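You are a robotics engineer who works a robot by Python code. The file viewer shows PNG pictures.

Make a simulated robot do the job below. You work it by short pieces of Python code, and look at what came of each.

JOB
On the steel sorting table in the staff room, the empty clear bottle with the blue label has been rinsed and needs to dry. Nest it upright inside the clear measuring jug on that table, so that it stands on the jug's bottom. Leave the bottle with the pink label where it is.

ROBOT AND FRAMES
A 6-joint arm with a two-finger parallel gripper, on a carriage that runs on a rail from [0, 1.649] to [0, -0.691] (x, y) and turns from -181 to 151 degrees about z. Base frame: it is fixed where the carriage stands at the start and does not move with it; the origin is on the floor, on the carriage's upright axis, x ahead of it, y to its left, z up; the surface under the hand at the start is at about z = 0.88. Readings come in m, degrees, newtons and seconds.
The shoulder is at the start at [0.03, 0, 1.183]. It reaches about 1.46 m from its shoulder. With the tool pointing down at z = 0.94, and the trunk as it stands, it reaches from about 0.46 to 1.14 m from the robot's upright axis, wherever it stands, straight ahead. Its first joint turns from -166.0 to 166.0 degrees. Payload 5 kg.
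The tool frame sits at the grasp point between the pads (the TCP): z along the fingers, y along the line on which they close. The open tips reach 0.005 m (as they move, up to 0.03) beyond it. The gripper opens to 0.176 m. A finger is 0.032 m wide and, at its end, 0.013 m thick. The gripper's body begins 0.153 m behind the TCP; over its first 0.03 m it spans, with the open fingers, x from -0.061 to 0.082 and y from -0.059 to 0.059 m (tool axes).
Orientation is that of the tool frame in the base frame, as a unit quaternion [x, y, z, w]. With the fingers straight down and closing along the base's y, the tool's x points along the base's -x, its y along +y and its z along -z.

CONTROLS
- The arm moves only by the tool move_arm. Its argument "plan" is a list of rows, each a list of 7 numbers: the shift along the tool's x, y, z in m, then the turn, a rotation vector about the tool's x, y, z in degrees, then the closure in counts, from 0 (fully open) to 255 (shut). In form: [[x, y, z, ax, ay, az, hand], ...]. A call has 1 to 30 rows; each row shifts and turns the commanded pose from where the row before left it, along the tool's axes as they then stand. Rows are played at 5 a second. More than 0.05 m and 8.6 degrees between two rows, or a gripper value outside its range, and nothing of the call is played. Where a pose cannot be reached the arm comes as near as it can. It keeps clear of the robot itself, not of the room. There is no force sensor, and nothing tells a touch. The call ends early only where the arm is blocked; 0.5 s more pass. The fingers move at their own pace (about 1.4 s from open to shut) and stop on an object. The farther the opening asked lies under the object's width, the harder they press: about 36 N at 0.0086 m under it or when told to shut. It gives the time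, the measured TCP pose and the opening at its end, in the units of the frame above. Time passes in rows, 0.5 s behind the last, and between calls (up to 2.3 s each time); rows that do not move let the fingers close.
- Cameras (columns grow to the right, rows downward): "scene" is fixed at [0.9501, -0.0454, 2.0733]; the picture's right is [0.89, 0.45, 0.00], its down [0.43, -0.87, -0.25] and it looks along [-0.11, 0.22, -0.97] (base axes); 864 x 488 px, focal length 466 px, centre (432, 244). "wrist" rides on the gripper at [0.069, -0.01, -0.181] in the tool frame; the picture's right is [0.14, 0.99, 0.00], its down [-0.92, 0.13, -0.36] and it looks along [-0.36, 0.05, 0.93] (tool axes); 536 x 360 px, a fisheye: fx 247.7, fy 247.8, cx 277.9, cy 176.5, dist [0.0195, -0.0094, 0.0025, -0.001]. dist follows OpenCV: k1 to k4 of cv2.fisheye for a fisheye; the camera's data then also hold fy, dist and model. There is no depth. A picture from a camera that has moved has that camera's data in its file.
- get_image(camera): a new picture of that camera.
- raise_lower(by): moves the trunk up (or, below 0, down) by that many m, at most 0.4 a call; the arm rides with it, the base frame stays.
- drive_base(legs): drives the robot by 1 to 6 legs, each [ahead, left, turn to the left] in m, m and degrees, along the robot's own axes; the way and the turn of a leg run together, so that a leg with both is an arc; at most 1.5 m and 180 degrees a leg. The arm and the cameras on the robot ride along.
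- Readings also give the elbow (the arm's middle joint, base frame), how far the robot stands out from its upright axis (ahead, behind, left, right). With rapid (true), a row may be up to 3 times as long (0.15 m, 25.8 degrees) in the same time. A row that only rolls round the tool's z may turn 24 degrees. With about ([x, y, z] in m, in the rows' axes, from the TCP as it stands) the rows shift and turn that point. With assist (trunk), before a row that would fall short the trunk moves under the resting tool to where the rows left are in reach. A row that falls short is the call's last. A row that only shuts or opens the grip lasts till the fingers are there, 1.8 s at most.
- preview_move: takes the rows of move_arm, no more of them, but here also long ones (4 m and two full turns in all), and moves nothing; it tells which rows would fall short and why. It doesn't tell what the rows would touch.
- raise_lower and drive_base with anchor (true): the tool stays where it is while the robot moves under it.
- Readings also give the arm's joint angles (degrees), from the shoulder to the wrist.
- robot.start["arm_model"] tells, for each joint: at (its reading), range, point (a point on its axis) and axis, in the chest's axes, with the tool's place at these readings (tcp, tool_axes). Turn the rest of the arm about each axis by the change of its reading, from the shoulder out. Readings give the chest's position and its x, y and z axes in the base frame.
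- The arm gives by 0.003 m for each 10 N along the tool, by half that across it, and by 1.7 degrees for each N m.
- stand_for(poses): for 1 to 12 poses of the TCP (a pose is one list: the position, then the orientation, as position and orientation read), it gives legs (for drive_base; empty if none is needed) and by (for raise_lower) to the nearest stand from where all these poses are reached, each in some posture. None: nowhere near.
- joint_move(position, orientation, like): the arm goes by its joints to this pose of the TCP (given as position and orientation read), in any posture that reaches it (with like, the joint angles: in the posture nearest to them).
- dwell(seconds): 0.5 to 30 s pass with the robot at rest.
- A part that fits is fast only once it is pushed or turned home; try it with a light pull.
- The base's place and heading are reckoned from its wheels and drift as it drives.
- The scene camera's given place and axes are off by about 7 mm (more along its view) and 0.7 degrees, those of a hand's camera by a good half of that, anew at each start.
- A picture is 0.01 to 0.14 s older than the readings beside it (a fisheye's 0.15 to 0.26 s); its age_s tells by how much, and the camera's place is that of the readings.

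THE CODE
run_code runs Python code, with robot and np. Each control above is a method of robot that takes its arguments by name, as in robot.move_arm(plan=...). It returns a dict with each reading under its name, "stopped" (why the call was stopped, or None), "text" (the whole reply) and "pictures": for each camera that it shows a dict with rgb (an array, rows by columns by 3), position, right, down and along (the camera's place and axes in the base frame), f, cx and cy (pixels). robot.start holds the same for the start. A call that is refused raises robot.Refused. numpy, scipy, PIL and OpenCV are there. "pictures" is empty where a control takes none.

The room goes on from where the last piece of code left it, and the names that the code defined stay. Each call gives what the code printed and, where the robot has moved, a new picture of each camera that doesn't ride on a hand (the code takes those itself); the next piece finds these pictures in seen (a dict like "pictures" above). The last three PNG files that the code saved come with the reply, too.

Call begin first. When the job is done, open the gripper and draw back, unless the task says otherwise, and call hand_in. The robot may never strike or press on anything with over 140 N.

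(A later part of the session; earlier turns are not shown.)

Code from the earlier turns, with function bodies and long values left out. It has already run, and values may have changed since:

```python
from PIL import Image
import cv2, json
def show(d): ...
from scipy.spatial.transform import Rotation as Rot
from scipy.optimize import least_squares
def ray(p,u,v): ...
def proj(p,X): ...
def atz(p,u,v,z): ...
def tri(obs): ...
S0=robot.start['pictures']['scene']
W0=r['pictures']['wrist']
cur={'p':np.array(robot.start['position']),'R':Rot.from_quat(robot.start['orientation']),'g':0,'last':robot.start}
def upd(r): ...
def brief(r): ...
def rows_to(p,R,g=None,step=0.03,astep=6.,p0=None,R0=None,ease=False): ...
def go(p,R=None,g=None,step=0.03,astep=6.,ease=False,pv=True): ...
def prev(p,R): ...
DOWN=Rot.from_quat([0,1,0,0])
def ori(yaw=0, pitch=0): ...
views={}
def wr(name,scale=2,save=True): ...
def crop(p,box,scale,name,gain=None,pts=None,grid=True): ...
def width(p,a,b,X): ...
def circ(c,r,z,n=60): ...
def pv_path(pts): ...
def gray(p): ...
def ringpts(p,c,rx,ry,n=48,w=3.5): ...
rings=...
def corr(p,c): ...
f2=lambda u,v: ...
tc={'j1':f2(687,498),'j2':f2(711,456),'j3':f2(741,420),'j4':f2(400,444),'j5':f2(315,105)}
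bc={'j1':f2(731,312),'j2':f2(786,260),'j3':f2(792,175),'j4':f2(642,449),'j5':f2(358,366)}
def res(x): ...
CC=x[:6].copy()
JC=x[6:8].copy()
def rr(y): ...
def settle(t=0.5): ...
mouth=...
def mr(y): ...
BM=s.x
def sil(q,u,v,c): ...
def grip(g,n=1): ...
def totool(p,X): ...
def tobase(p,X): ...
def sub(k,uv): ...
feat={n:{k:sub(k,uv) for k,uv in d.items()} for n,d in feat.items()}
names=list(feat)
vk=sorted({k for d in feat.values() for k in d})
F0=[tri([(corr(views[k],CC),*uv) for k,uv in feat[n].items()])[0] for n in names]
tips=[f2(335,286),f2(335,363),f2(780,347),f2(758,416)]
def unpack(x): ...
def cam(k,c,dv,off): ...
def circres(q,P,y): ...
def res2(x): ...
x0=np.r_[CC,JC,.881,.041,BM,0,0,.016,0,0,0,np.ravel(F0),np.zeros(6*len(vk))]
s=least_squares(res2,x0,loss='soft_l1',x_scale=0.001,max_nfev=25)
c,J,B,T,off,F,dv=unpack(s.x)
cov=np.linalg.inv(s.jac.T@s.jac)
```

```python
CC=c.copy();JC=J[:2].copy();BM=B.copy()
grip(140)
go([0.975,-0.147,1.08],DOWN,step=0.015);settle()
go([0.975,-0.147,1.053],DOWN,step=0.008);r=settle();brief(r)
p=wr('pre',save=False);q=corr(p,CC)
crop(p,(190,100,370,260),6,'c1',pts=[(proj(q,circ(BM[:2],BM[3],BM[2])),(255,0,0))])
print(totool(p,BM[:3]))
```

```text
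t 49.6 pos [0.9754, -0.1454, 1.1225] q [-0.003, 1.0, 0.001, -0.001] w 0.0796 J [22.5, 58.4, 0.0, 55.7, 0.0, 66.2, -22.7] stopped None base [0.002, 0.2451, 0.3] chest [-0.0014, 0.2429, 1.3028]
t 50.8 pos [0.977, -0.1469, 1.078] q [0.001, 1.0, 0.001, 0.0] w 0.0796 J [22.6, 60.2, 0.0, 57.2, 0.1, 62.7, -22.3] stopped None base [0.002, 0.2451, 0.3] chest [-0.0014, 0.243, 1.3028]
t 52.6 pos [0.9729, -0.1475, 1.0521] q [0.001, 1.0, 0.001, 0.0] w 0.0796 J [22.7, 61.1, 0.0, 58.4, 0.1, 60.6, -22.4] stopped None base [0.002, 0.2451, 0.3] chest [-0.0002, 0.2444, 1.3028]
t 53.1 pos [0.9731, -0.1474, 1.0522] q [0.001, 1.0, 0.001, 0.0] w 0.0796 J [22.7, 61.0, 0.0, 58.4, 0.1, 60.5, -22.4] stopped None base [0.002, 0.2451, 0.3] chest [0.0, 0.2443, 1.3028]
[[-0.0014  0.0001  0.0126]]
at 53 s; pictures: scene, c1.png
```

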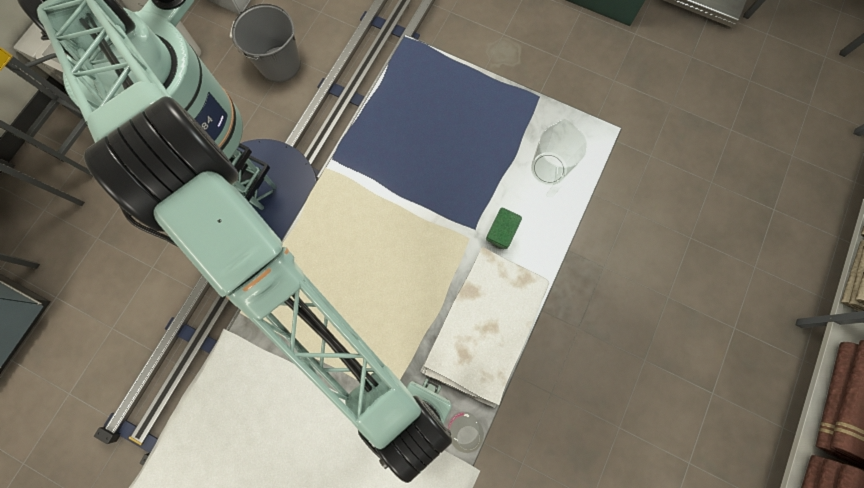

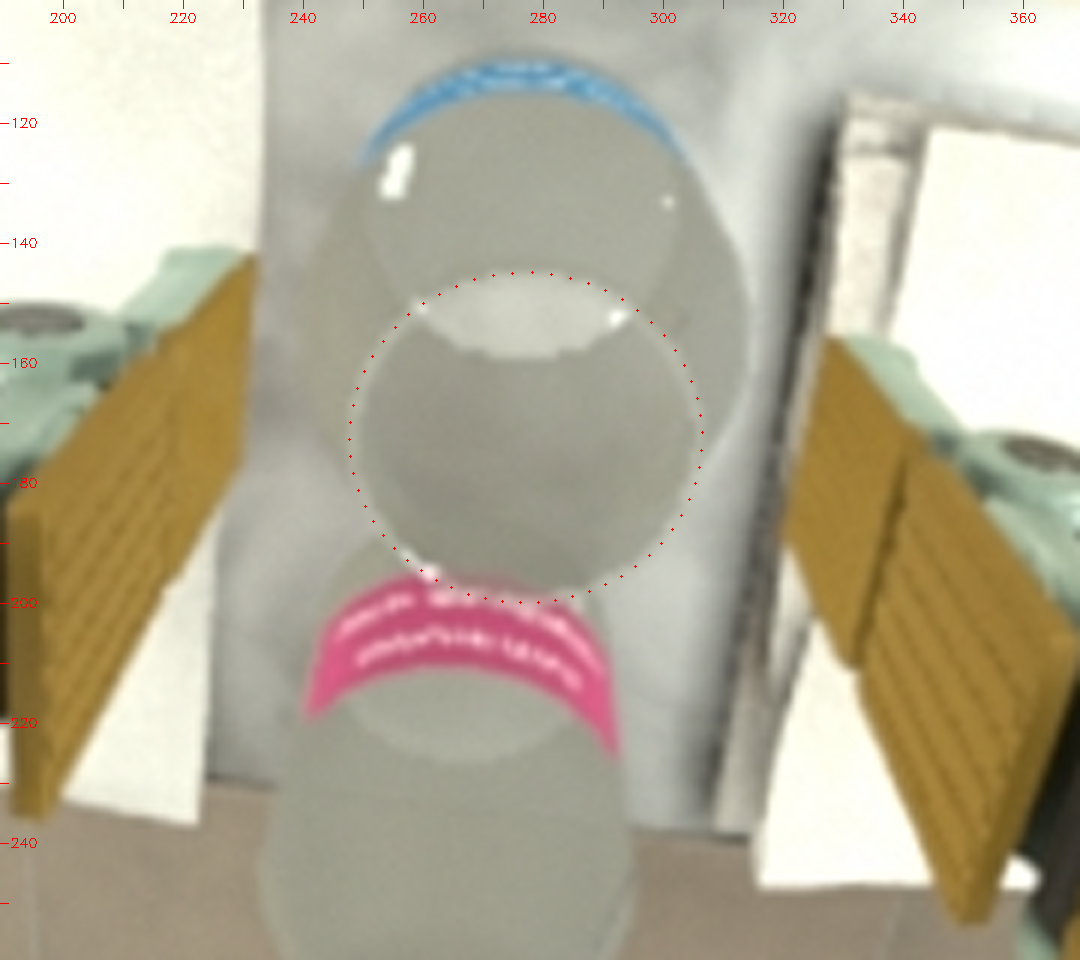

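```python
go([0.9745,-0.1473,1.0525],DOWN,step=0.008)
grip(165);grip(178);wr('c178',save=False);grip(186);grip(197);r=settle();brief(r)
p=wr('held0',save=False);q=corr(p,CC);PICK=cur['p'].copy();PICKR=cur['R']
crop(p,(190,100,370,260),6,'c1',pts=[(proj(q,circ(BM[:2],BM[3],BM[2])),(255,0,0))])
```

```text
t 53.6 pos [0.9743, -0.1473, 1.0545] q [0.001, 1.0, 0.001, 0.0] w 0.0796 J [22.7, 61.2, 0.0, 58.0, 0.1, 60.9, -22.4] stopped None base [0.002, 0.2451, 0.3] chest [0.0, 0.2443, 1.3027]
t 54.4 pos [0.9754, -0.1471, 1.0545] q [0.0, 1.0, -0.001, 0.001] w 0.0614 J [22.6, 61.0, 0.0, 58.3, -0.1, 60.5, -22.5] stopped None base [0.002, 0.2451, 0.3] chest [-0.0001, 0.2444, 1.3028]
t 55.0 pos [0.9755, -0.1472, 1.0542] q [0.0, 1.0, -0.001, 0.001] w 0.0527 J [22.6, 61.1, 0.0, 58.3, -0.1, 60.5, -22.5] stopped None base [0.002, 0.2451, 0.3] chest [-0.0001, 0.2443, 1.3028]
t 55.6 pos [0.9755, -0.1472, 1.0542] q [0.0, 1.0, -0.001, 0.001] w 0.0479 J [22.6, 61.1, 0.0, 58.3, -0.1, 60.5, -22.5] stopped None base [0.002, 0.2451, 0.3] chest [0.0, 0.2443, 1.3028]
t 56.5 pos [0.9755, -0.1472, 1.0542] q [0.0, 1.0, -0.001, 0.001] w 0.0464 J [22.6, 61.1, 0.0, 58.3, -0.1, 60.5, -22.5] stopped None base [0.002, 0.2451, 0.3] chest [0.0, 0.2443, 1.3028]
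t 57.0 pos [0.9755, -0.1472, 1.0542] q [0.0, 1.0, -0.001, 0.001] w 0.0464 J [22.6, 61.1, 0.0, 58.3, -0.1, 60.5, -22.5] stopped None base [0.002, 0.2451, 0.3] chest [0.0, 0.2443, 1.3028]
at 57 s; pictures: scene, c1.png
```

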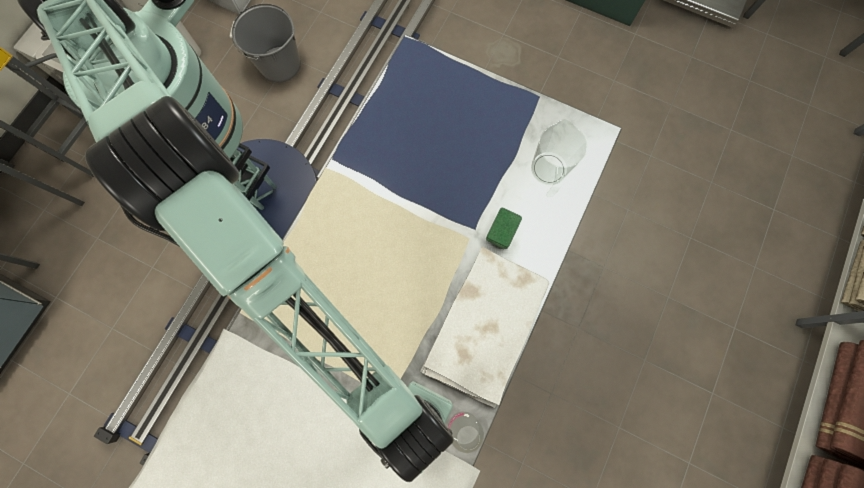

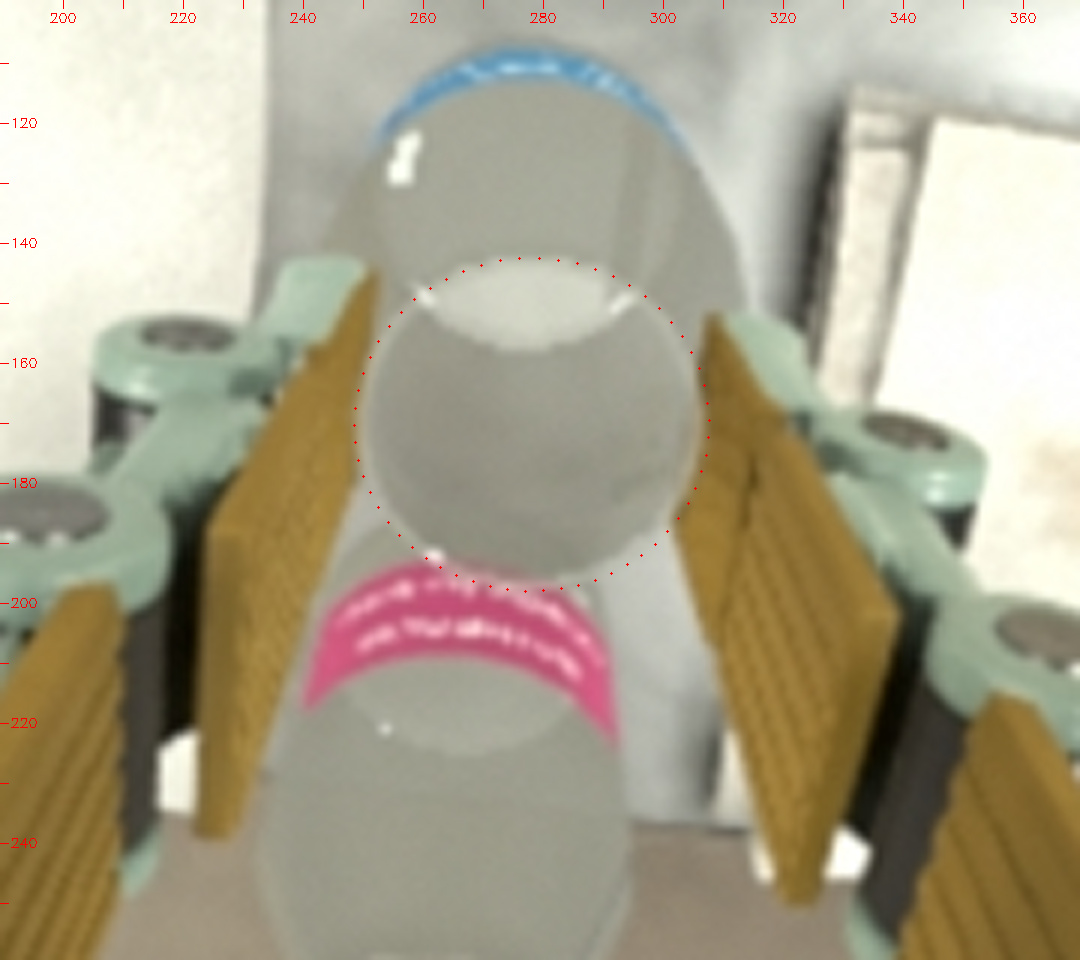

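```python
go(PICK+[0,0,0.025],PICKR,step=0.005);r=settle();brief(r)
p=wr('held1',save=False);q=corr(p,CC)
H0=views['held0']
MT=totool(H0,circ(BM[:2],BM[3],BM[2]));BT=totool(H0,circ(BM[:2],.0375,.878))
crop(H0,(190,90,370,260),5,'c1',pts=[(proj(corr(H0,CC),tobase(H0,MT)),(255,0,0)),(proj(corr(H0,CC),tobase(H0,BT)),(0,0,255))])
crop(p,(190,90,370,260),5,'c2',pts=[(proj(q,tobase(p,MT)),(255,0,0)),(proj(q,tobase(p,BT)),(0,0,255))])
```

```text
t 58.4 pos [0.974, -0.1473, 1.0783] q [0.0, 1.0, -0.001, 0.001] w 0.0464 J [22.6, 59.9, 0.0, 57.7, -0.1, 62.2, -22.5] stopped None base [0.002, 0.2451, 0.3] chest [0.0, 0.2443, 1.3028]
t 58.9 pos [0.9741, -0.1473, 1.0782] q [0.0, 1.0, -0.001, 0.001] w 0.0464 J [22.6, 59.9, 0.0, 57.6, -0.1, 62.3, -22.5] stopped None base [0.002, 0.2451, 0.3] chest [0.0, 0.2443, 1.3028]
at 59 s; pictures: scene, c1.png, c2.png
```

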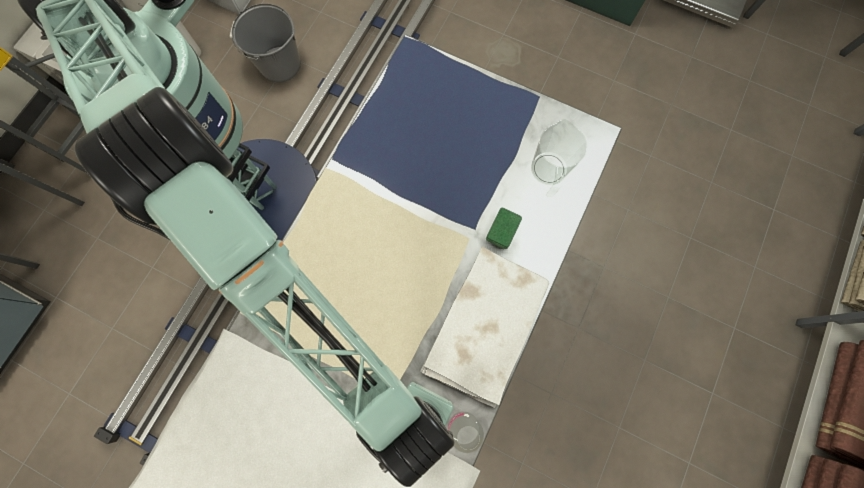

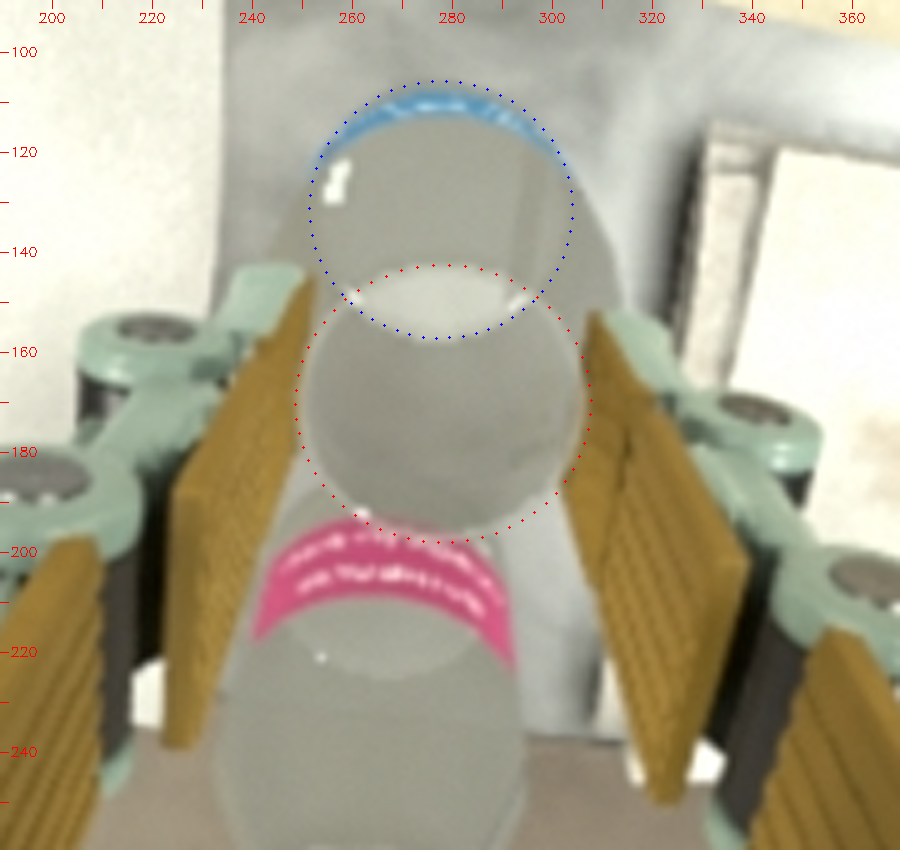

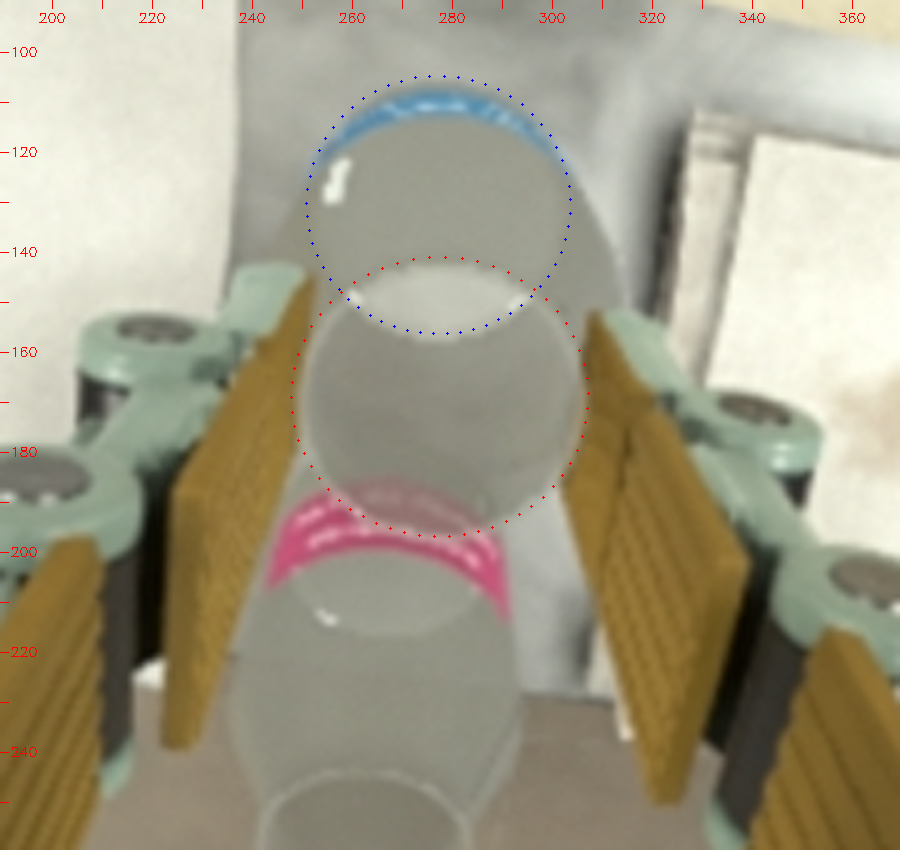

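```python
go([0.972,-0.147,1.25],PICKR,step=0.025,ease=True)
go([JC[0],JC[1],1.25],PICKR,step=0.04,ease=True);r=settle(1.0);brief(r)
p=wr('over',save=False);q=corr(p,CC)
def ov(p,name,box=(190,60,370,230),sc=6):
    q=corr(p,CC)
    crop(p,box,sc,name,gain=(60,255),pts=[(proj(q,tobase(p,MT)),(255,0,0)),(proj(q,tobase(p,BT)),(0,0,255)),(proj(q,circ(JC,.0407,.8774)),(0,160,0)),(proj(q,circ(JC,.059,1.024)),(255,0,255))])
ov(p,'c1')
```

```text
t 61.9 pos [0.9732, -0.1451, 1.2507] q [0.0, 1.0, -0.001, 0.001] w 0.0464 J [22.5, 54.1, 0.0, 49.2, -0.1, 76.6, -22.5] stopped None base [0.002, 0.2451, 0.3] chest [0.0, 0.2443, 1.3027]
t 68.1 pos [1.0086, 0.5662, 1.2475] q [0.0, 1.0, -0.002, 0.001] w 0.0464 J [-18.2, 55.6, 0.0, 46.3, -0.3, 78.1, 18.2] stopped None base [0.002, 0.2451, 0.3] chest [-0.0002, 0.2443, 1.3028]
t 69.1 pos [1.0101, 0.5654, 1.2479] q [0.0, 1.0, -0.001, 0.001] w 0.0464 J [-18.1, 55.6, 0.0, 46.3, -0.2, 78.1, 18.2] stopped None base [0.002, 0.2451, 0.3] chest [0.0, 0.2443, 1.3028]
at 69 s; pictures: scene, c1.png
```

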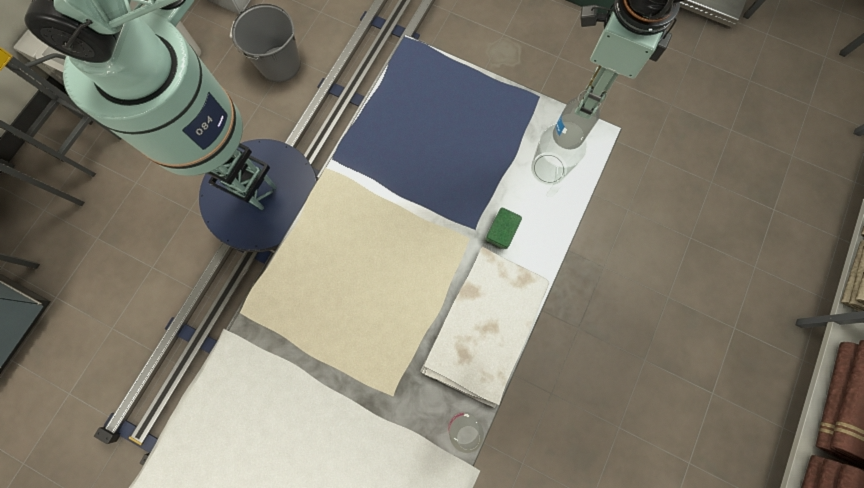

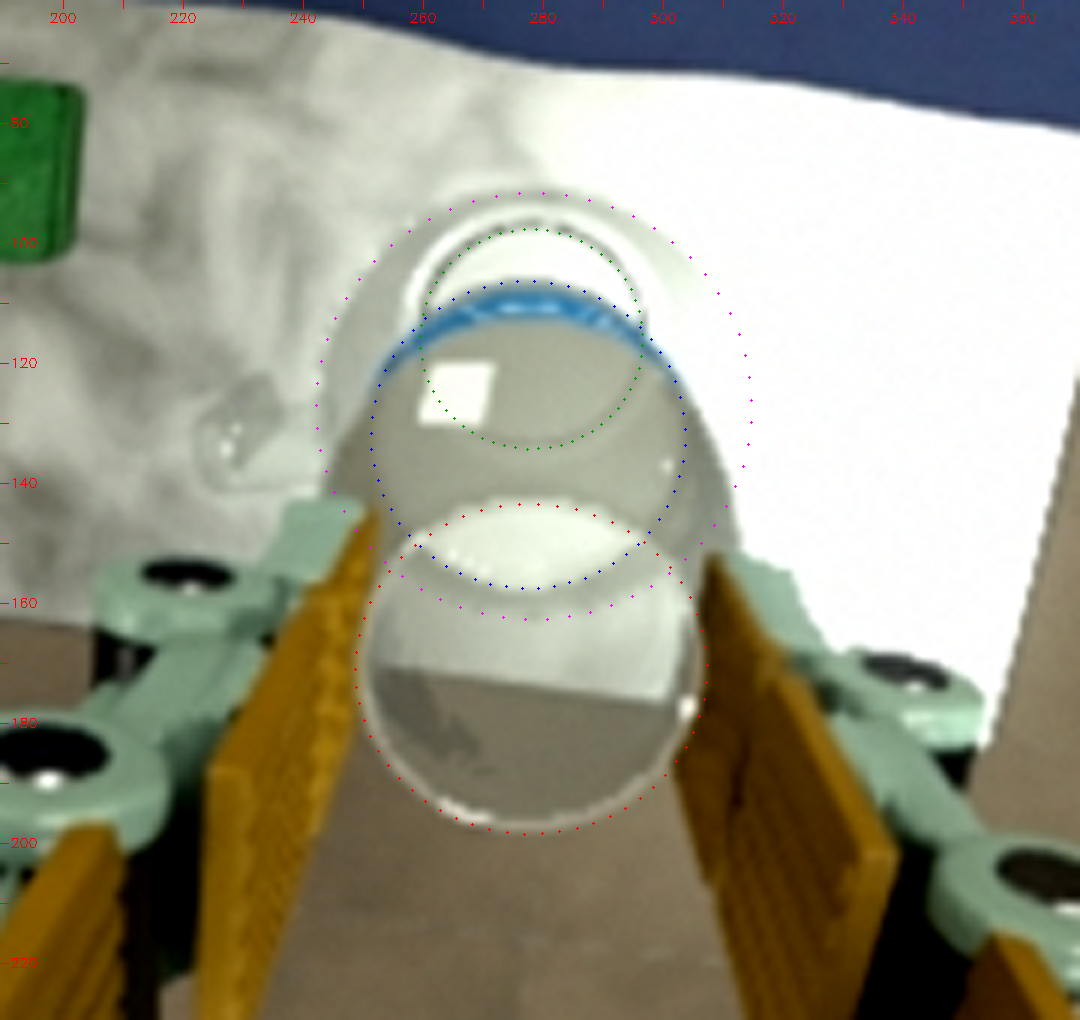

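```python
TG=np.array([JC[0]+0.0003,JC[1]])
go([*TG,1.19],PICKR,step=0.012);settle()
go([*TG,1.12],PICKR,step=0.01);r=settle();brief(r)
p=wr('in1',save=False);ov(p,'c1',box=(190,70,370,230))
crop(seen['scene'],(515,90,615,205),8,'c2')
```

```text
t 70.6 pos [1.0118, 0.5673, 1.189] q [0.0, 1.0, -0.001, 0.001] w 0.0464 J [-18.2, 57.3, 0.0, 49.7, -0.2, 73.0, 18.2] stopped None base [0.002, 0.2451, 0.3] chest [0.0002, 0.2444, 1.3028]
t 73.0 pos [1.0109, 0.5678, 1.1197] q [0.0, 1.0, -0.002, 0.0] w 0.0464 J [-18.2, 59.4, 0.0, 53.6, -0.2, 67.0, 18.3] stopped None base [0.002, 0.2451, 0.3] chest [0.0, 0.2444, 1.3028]
t 73.5 pos [1.0106, 0.5675, 1.1202] q [0.0, 1.0, -0.001, 0.001] w 0.0464 J [-18.2, 59.3, 0.0, 53.8, -0.2, 66.9, 18.2] stopped None base [0.002, 0.2451, 0.3] chest [0.0, 0.2443, 1.3028]
at 73 s; pictures: scene, c1.png, c2.png
```

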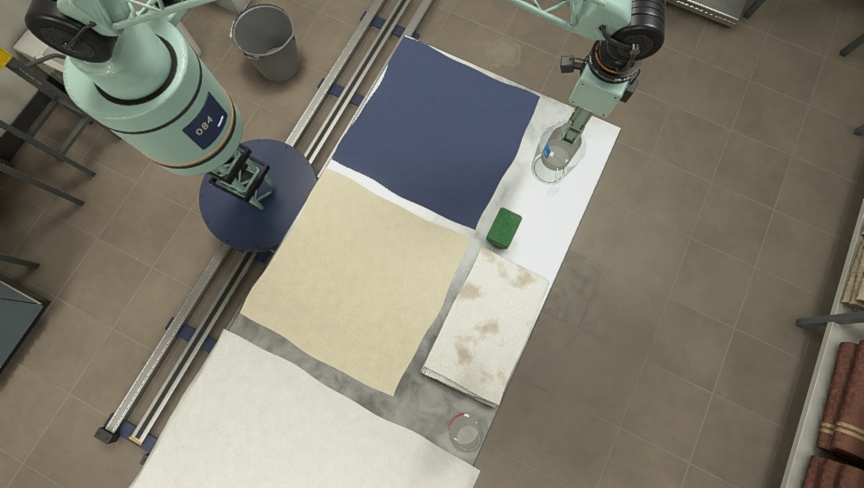

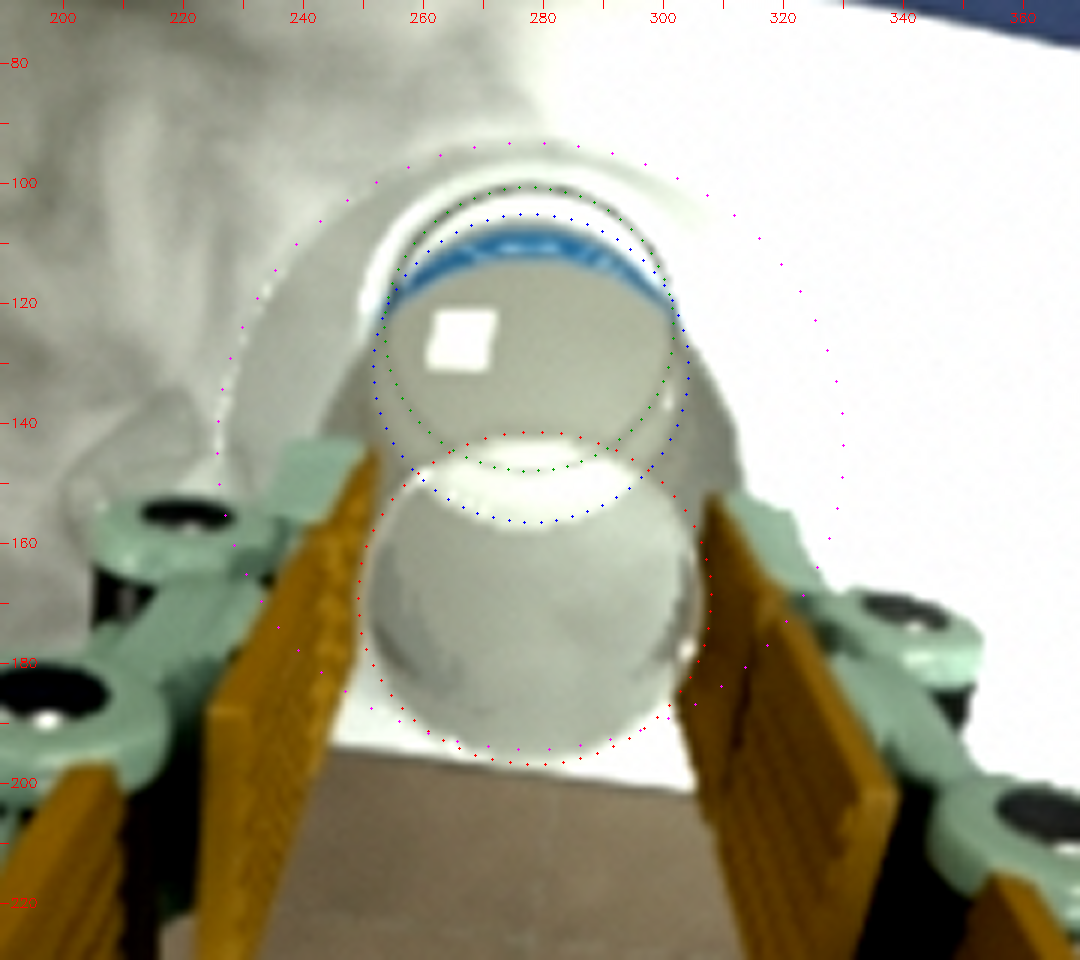

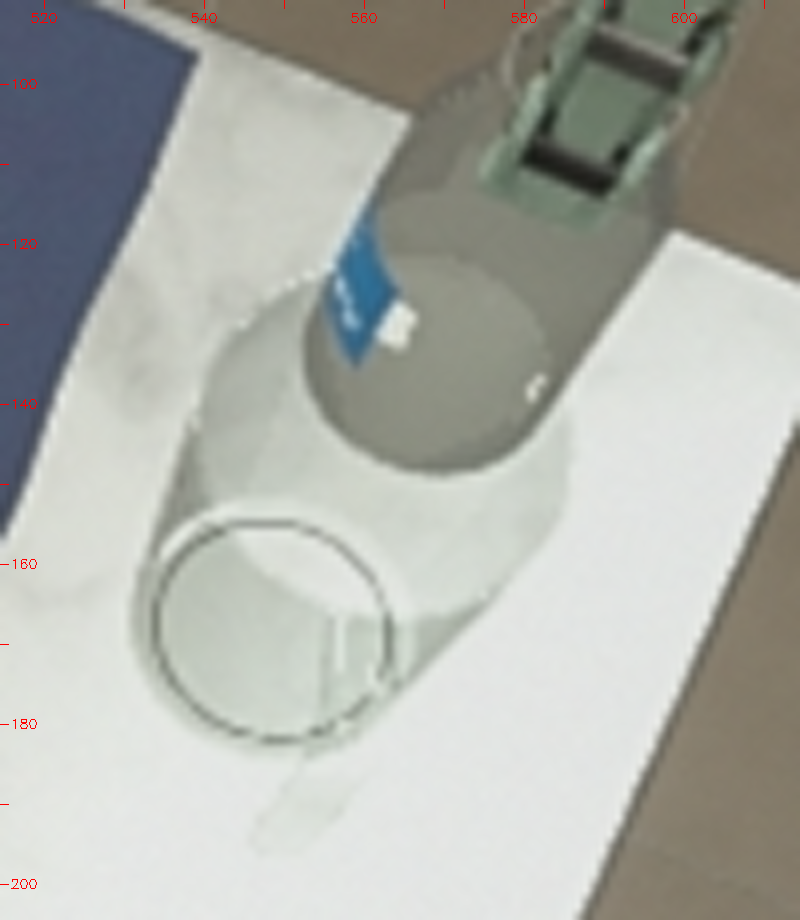

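```python
go([*TG,1.070],PICKR,step=0.008);r=settle();brief(r)
p=wr('in2',save=False);ov(p,'c1',box=(190,70,370,230))
log=[]
for i in range(6):
    r=robot.move_arm(plan=[[0,0,0.002,0,0,0,cur['g']]]);upd(r)
    p=wr('d%d'%i,save=False)
    print(i,r['position'],r['grip_width'],r['joint angles'],p['position'],r['stopped'])
    if r['stopped']: break
ov(p,'c2',box=(190,70,370,230))
```

```text
t 75.2 pos [1.0116, 0.5673, 1.0695] q [0.0, 1.0, -0.001, 0.001] w 0.0464 J [-18.1, 61.6, 0.0, 55.1, -0.2, 63.3, 18.2] stopped None base [0.002, 0.2451, 0.3] chest [0.0, 0.2444, 1.3028]
t 75.7 pos [1.0117, 0.5673, 1.0699] q [0.0, 1.0, -0.001, 0.001] w 0.0464 J [-18.1, 61.5, 0.0, 55.1, -0.2, 63.3, 18.2] stopped None base [0.002, 0.2451, 0.3] chest [0.0, 0.2443, 1.3028]
0 [1.0114, 0.5672, 1.0668] 0.0464 [-18.1, 61.6, 0.0, 55.1, -0.2, 63.3, 18.2] [0.9423 0.5574 1.2499] None
1 [1.0125, 0.5684, 1.065] 0.0464 [-18.1, 61.9, 0.0, 54.9, -0.2, 63.3, 18.2] [0.9442 0.5579 1.2474] None
2 [1.0126, 0.5674, 1.0643] 0.0464 [-18.1, 61.9, 0.0, 55.0, -0.2, 63.1, 18.2] [0.9439 0.5571 1.2442] None
3 [1.0112, 0.5669, 1.0611] 0.0464 [-18.1, 61.9, 0.0, 55.3, -0.2, 62.7, 18.2] [0.9422 0.5569 1.2407] None
4 [1.0127, 0.5668, 1.0591] 0.0464 [-18.1, 62.0, 0.0, 55.2, -0.2, 62.7, 18.2] [0.9438 0.5571 1.2401] None
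5 [1.012, 0.5665, 1.0582] 0.0464 [-18.1, 62.1, 0.0, 55.2, -0.2, 62.6, 18.2] [0.9432 0.5573 1.2386] None
at 79 s; pictures: scene, c1.png, c2.png
```

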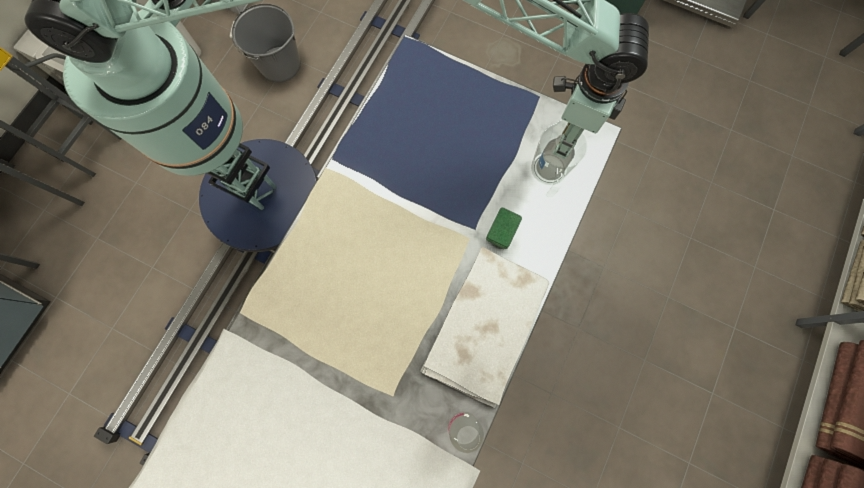

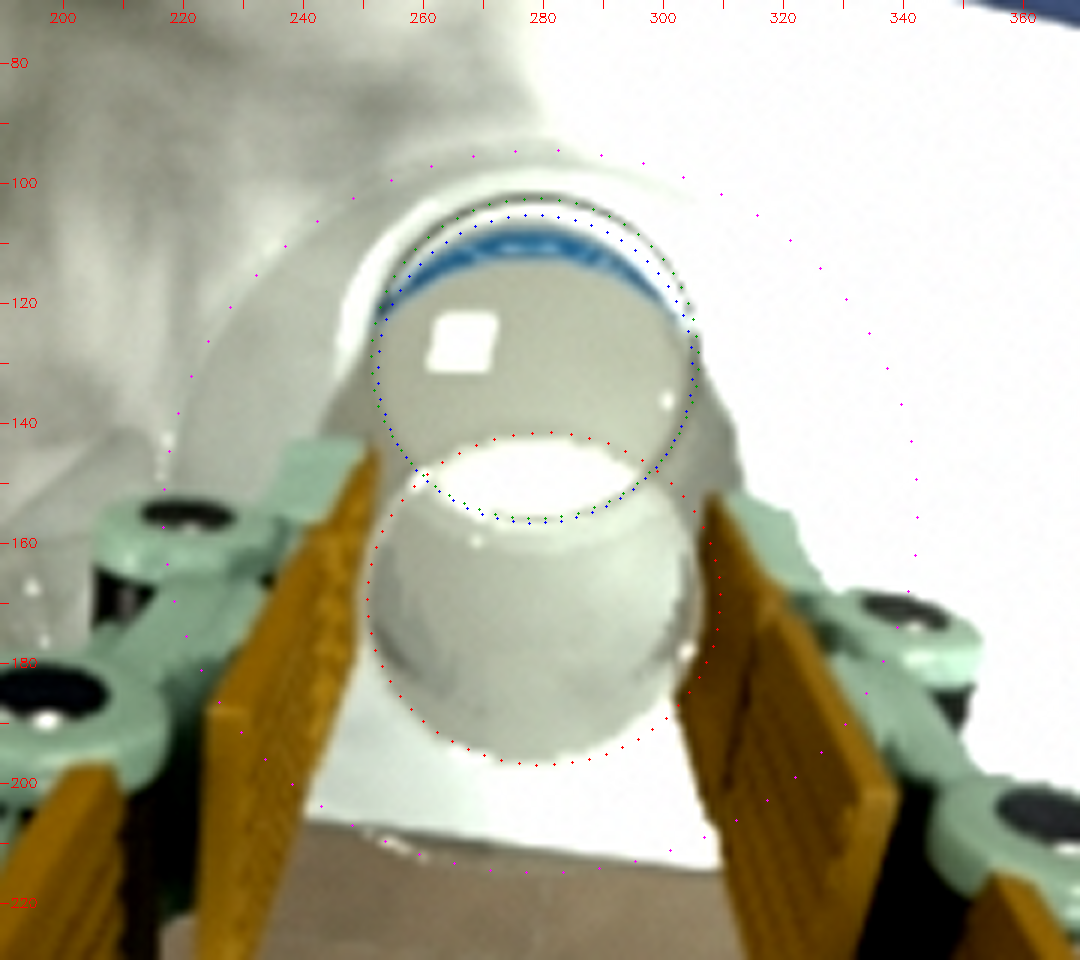

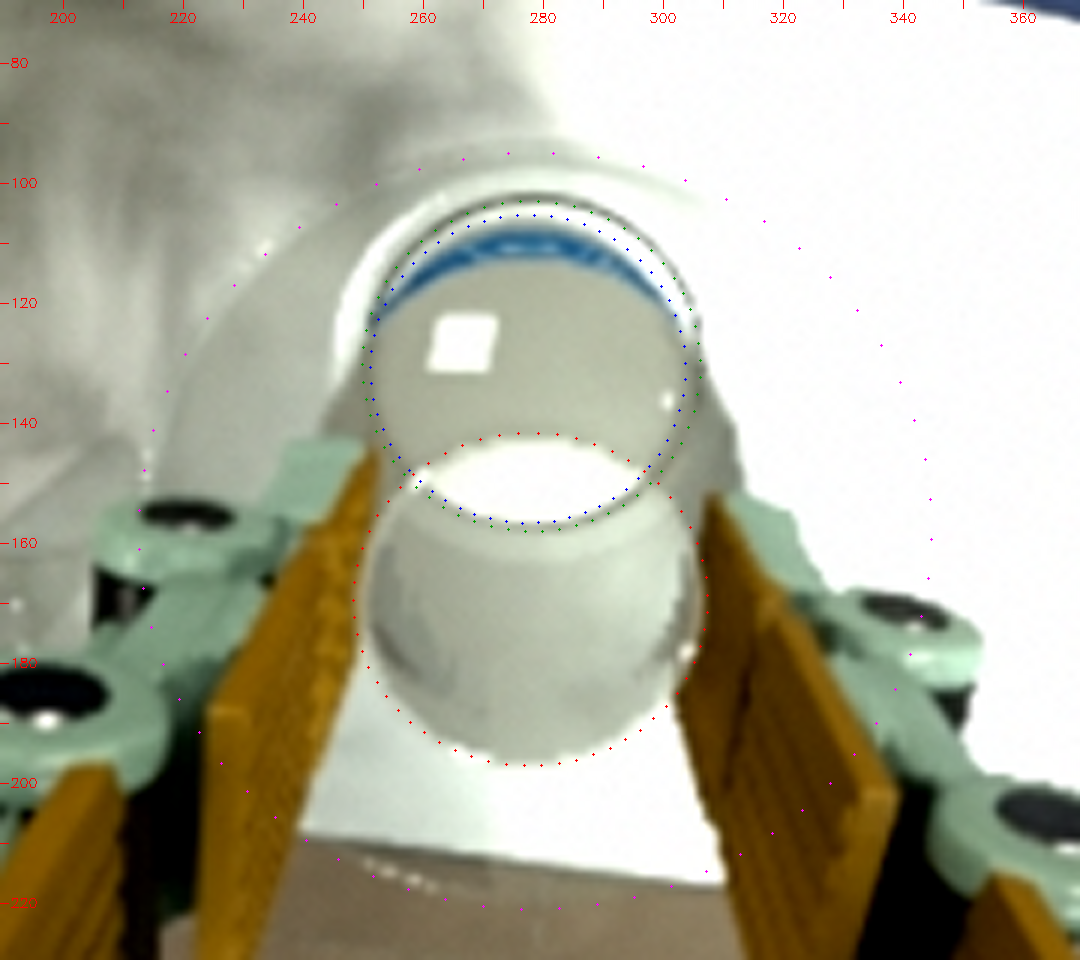

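```python
for i in range(6,8):
    r=robot.move_arm(plan=[[0,0,0.002,0,0,0,cur['g']]]);upd(r);r=settle()
    p=wr('d%d'%i,save=False)
    print(i,r['position'],r['grip_width'],r['joint angles'],p['position'],r['stopped'])
# camera height from the image itself: track table-level features between frames
def camshift(a,b):
    A=gray(views[a]).astype(np.uint8);Bm=gray(views[b]).astype(np.uint8)
    m=np.zeros_like(A);m[20:135,40:200]=255;m[20:130,360:440]=255
    P=cv2.goodFeaturesToTrack(A,60,0.02,5,mask=m)
    Q,st,_=cv2.calcOpticalFlowPyrLK(A,Bm,P,None,winSize=(15,15))
    P=P[st[:,0]>0,0];Q=Q[st[:,0]>0,0];q=corr(views[a],CC)
    X=np.array([atz(q,u,v,.885) for u,v in P])
    s=least_squares(lambda d:(proj(q,X-d)-Q).ravel(),[0,0,0],loss='cauchy',f_scale=.1,diff_step=None,x_scale=.001);return s.x*1000
for i in range(1,8): print(i,camshift('d%d'%(i-1),'d%d'%i).round(2))
ov(p,'c2',box=(190,70,370,230))
```

```text
6 [1.0135, 0.5679, 1.0574] 0.0464 [-18.2, 62.2, 0.0, 55.0, -0.3, 62.7, 18.4] [0.9438 0.5582 1.2379] None
7 [1.0136, 0.5678, 1.0572] 0.0464 [-18.2, 62.3, 0.0, 55.0, -0.2, 62.7, 18.3] [0.944  0.5579 1.2378] None
1 [ 0.2   0.06 -2.87]
2 [ 0.16  0.79 -1.83]
3 [ 0.18  0.39 -0.79]
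4 [ 0.38  0.02 -1.91]
5 [-0.17  0.03  0.32]
6 [-0.31  0.56 -1.99]
7 [ 0.05  0.36 -0.26]
at 81 s; pictures: scene, c2.png
```

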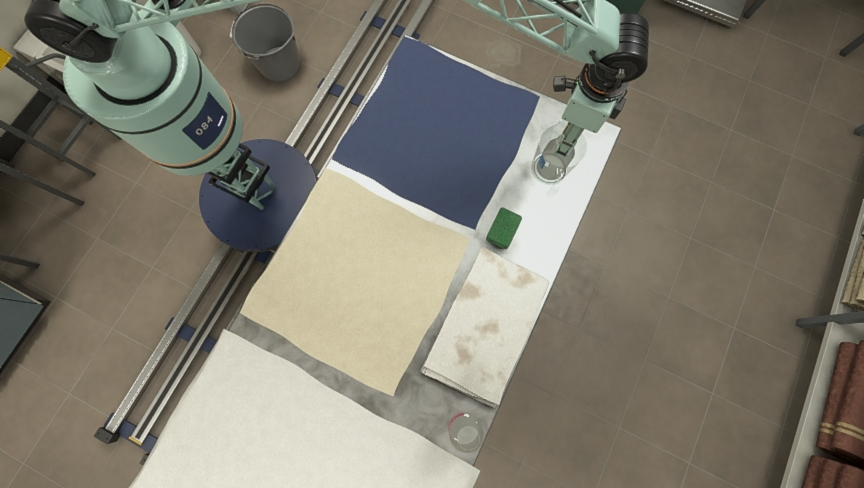

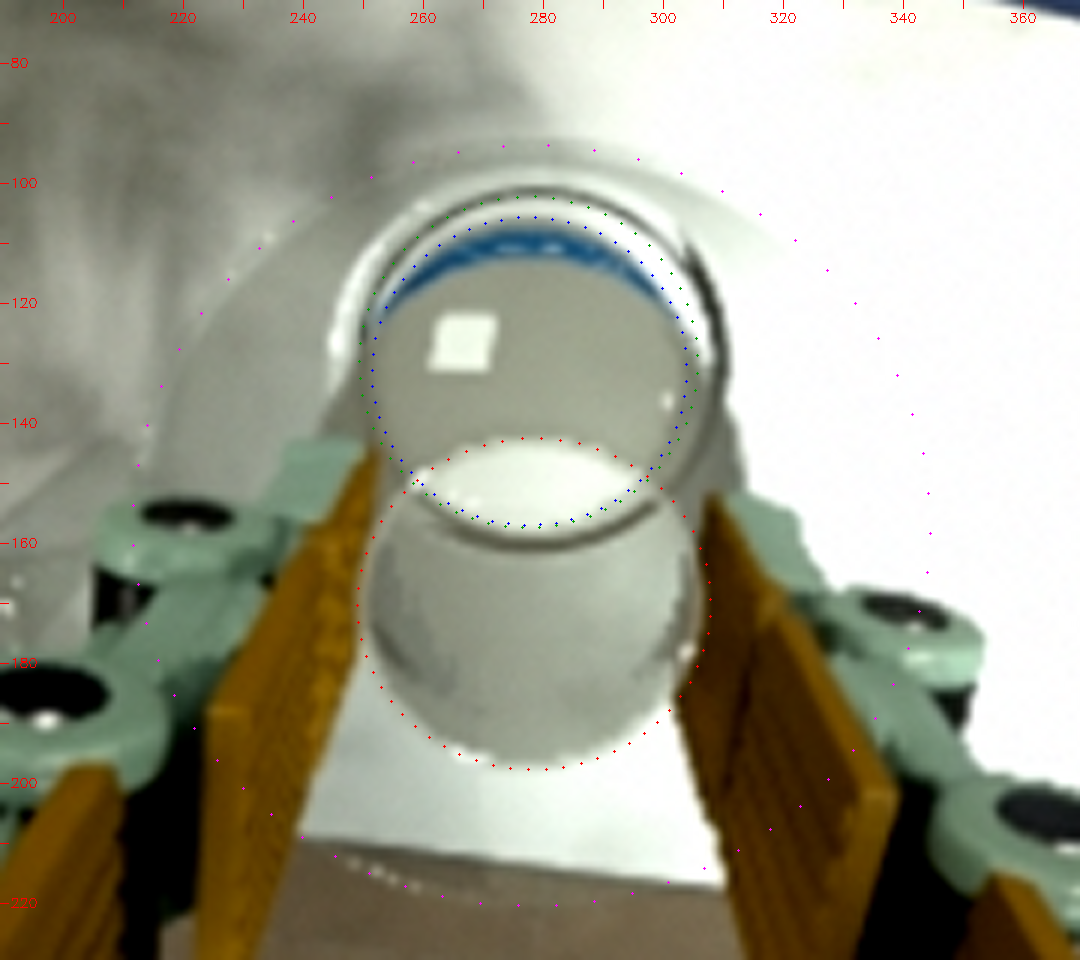

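```python
r=robot.move_arm(plan=[[0,0,-0.002,0,0,0,cur['g']]]);upd(r);brief(r)
grip(184);grip(165);r=settle();brief(r)
p=wr('rel',save=False);ov(p,'c1',box=(190,70,370,230))
```

```text
t 81.2 pos [1.0136, 0.5677, 1.0573] q [-0.001, 1.0, 0.0, 0.001] w 0.0464 J [-18.2, 62.2, 0.0, 55.1, -0.2, 62.6, 18.2] stopped None base [0.002, 0.2451, 0.3] chest [-0.0003, 0.2442, 1.3027]
t 82.2 pos [1.0121, 0.5681, 1.0561] q [-0.001, 1.0, 0.0, 0.001] w 0.0491 J [-18.2, 62.2, 0.0, 55.3, -0.2, 62.4, 18.3] stopped None base [0.002, 0.2451, 0.3] chest [-0.0001, 0.2443, 1.3028]
t 82.8 pos [1.0122, 0.5681, 1.0559] q [-0.001, 1.0, 0.0, 0.001] w 0.0624 J [-18.2, 62.3, 0.0, 55.2, -0.2, 62.4, 18.3] stopped None base [0.002, 0.2451, 0.3] chest [0.0, 0.2443, 1.3028]
t 83.3 pos [1.0122, 0.5681, 1.0559] q [-0.001, 1.0, 0.0, 0.001] w 0.0624 J [-18.2, 62.3, 0.0, 55.3, -0.2, 62.4, 18.3] stopped None base [0.002, 0.2451, 0.3] chest [0.0, 0.2443, 1.3028]
at 83 s; pictures: scene, c1.png
```

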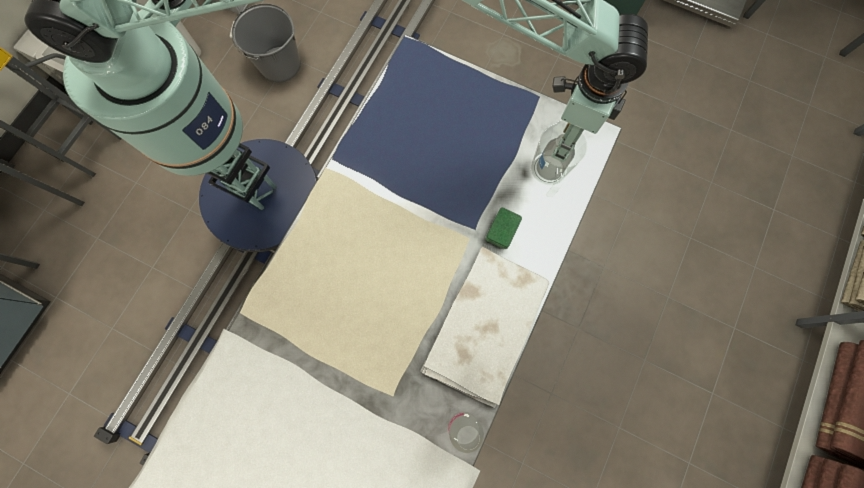

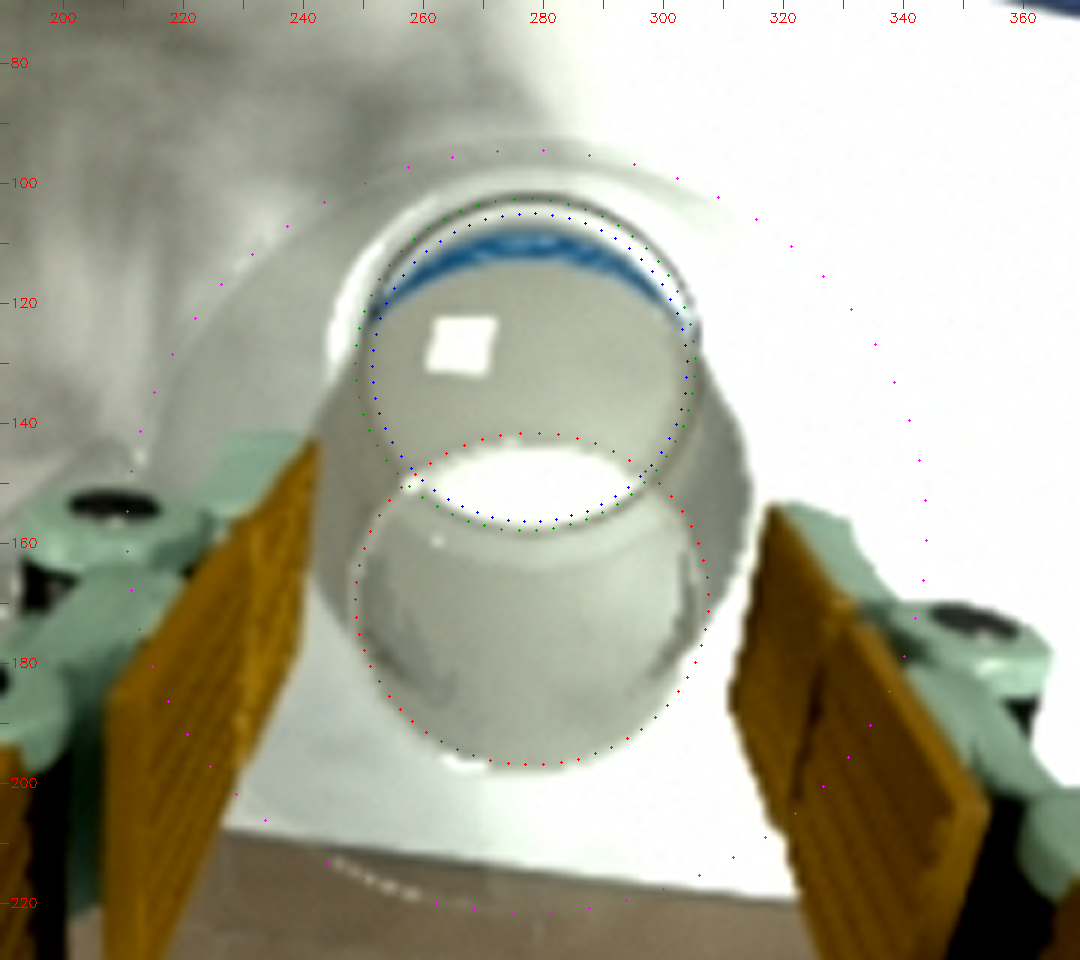

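```python
go([cur['p'][0],cur['p'][1],1.15],cur['R'],step=0.015)
grip(0)
go([0.86,0.567,1.15],DOWN)
go([0.86,0.567,1.09],ori(0,17));settle(1.0)
p=wr('fin');q=corr(p,CC)
crop(p,(190,120,345,290),6,'c1',gain=(70,255),pts=[(proj(q,circ(JC,.0237,1.0425)),(255,0,0)),(proj(q,circ(JC,.0407,.8774)),(0,160,0)),(proj(q,circ(JC,.059,1.024)),(255,0,255))])
go([0.72,0.35,1.28],DOWN,step=0.04);settle(2.0)
s1=robot.get_image(camera='scene')['pictures']['scene']
a=np.hstack([S0['rgb'][95:470,380:640],s1['rgb'][95:470,380:640]])
Image.fromarray(a).resize((1300,937),Image.LANCZOS).save('cmp.png')
```

```text
t 85.2 pos [1.0098, 0.5672, 1.1495] q [-0.001, 1.0, -0.002, 0.0] w 0.0624 J [-18.2, 58.4, 0.0, 52.2, -0.3, 69.5, 18.3] stopped None base [0.002, 0.2451, 0.3] chest [0.0, 0.2443, 1.3027]
t 86.5 pos [1.0097, 0.5677, 1.1496] q [-0.001, 1.0, -0.002, 0.0] w 0.1763 J [-18.2, 58.4, 0.0, 52.1, -0.3, 69.5, 18.3] stopped None base [0.002, 0.2451, 0.3] chest [0.0, 0.2443, 1.3028]
t 87.9 pos [0.8607, 0.5657, 1.1515] q [-0.001, 1.0, -0.001, 0.007] w 0.1763 J [-21.1, 44.5, 0.0, 83.0, -0.4, 51.8, 21.4] stopped None base [0.002, 0.2451, 0.3] chest [0.0001, 0.2444, 1.3028]
t 89.0 pos [0.8603, 0.5682, 1.0913] q [0.002, 0.99, 0.001, 0.14] w 0.1763 J [-23.6, 42.9, 0.0, 98.2, -15.3, 24.8, 37.0] stopped None base [0.002, 0.2452, 0.3] chest [0.0, 0.2443, 1.3028]
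t 92.2 pos [0.7192, 0.3465, 1.2764] q [-0.001, 1.0, 0.003, 0.005] w 0.1763 J [-8.2, 23.9, 0.0, 106.4, 0.4, 49.0, 7.9] stopped None base [0.002, 0.2451, 0.3] chest [0.0005, 0.2451, 1.3032]
at 94 s; pictures: scene, fin.png, c1.png, cmp.png
```

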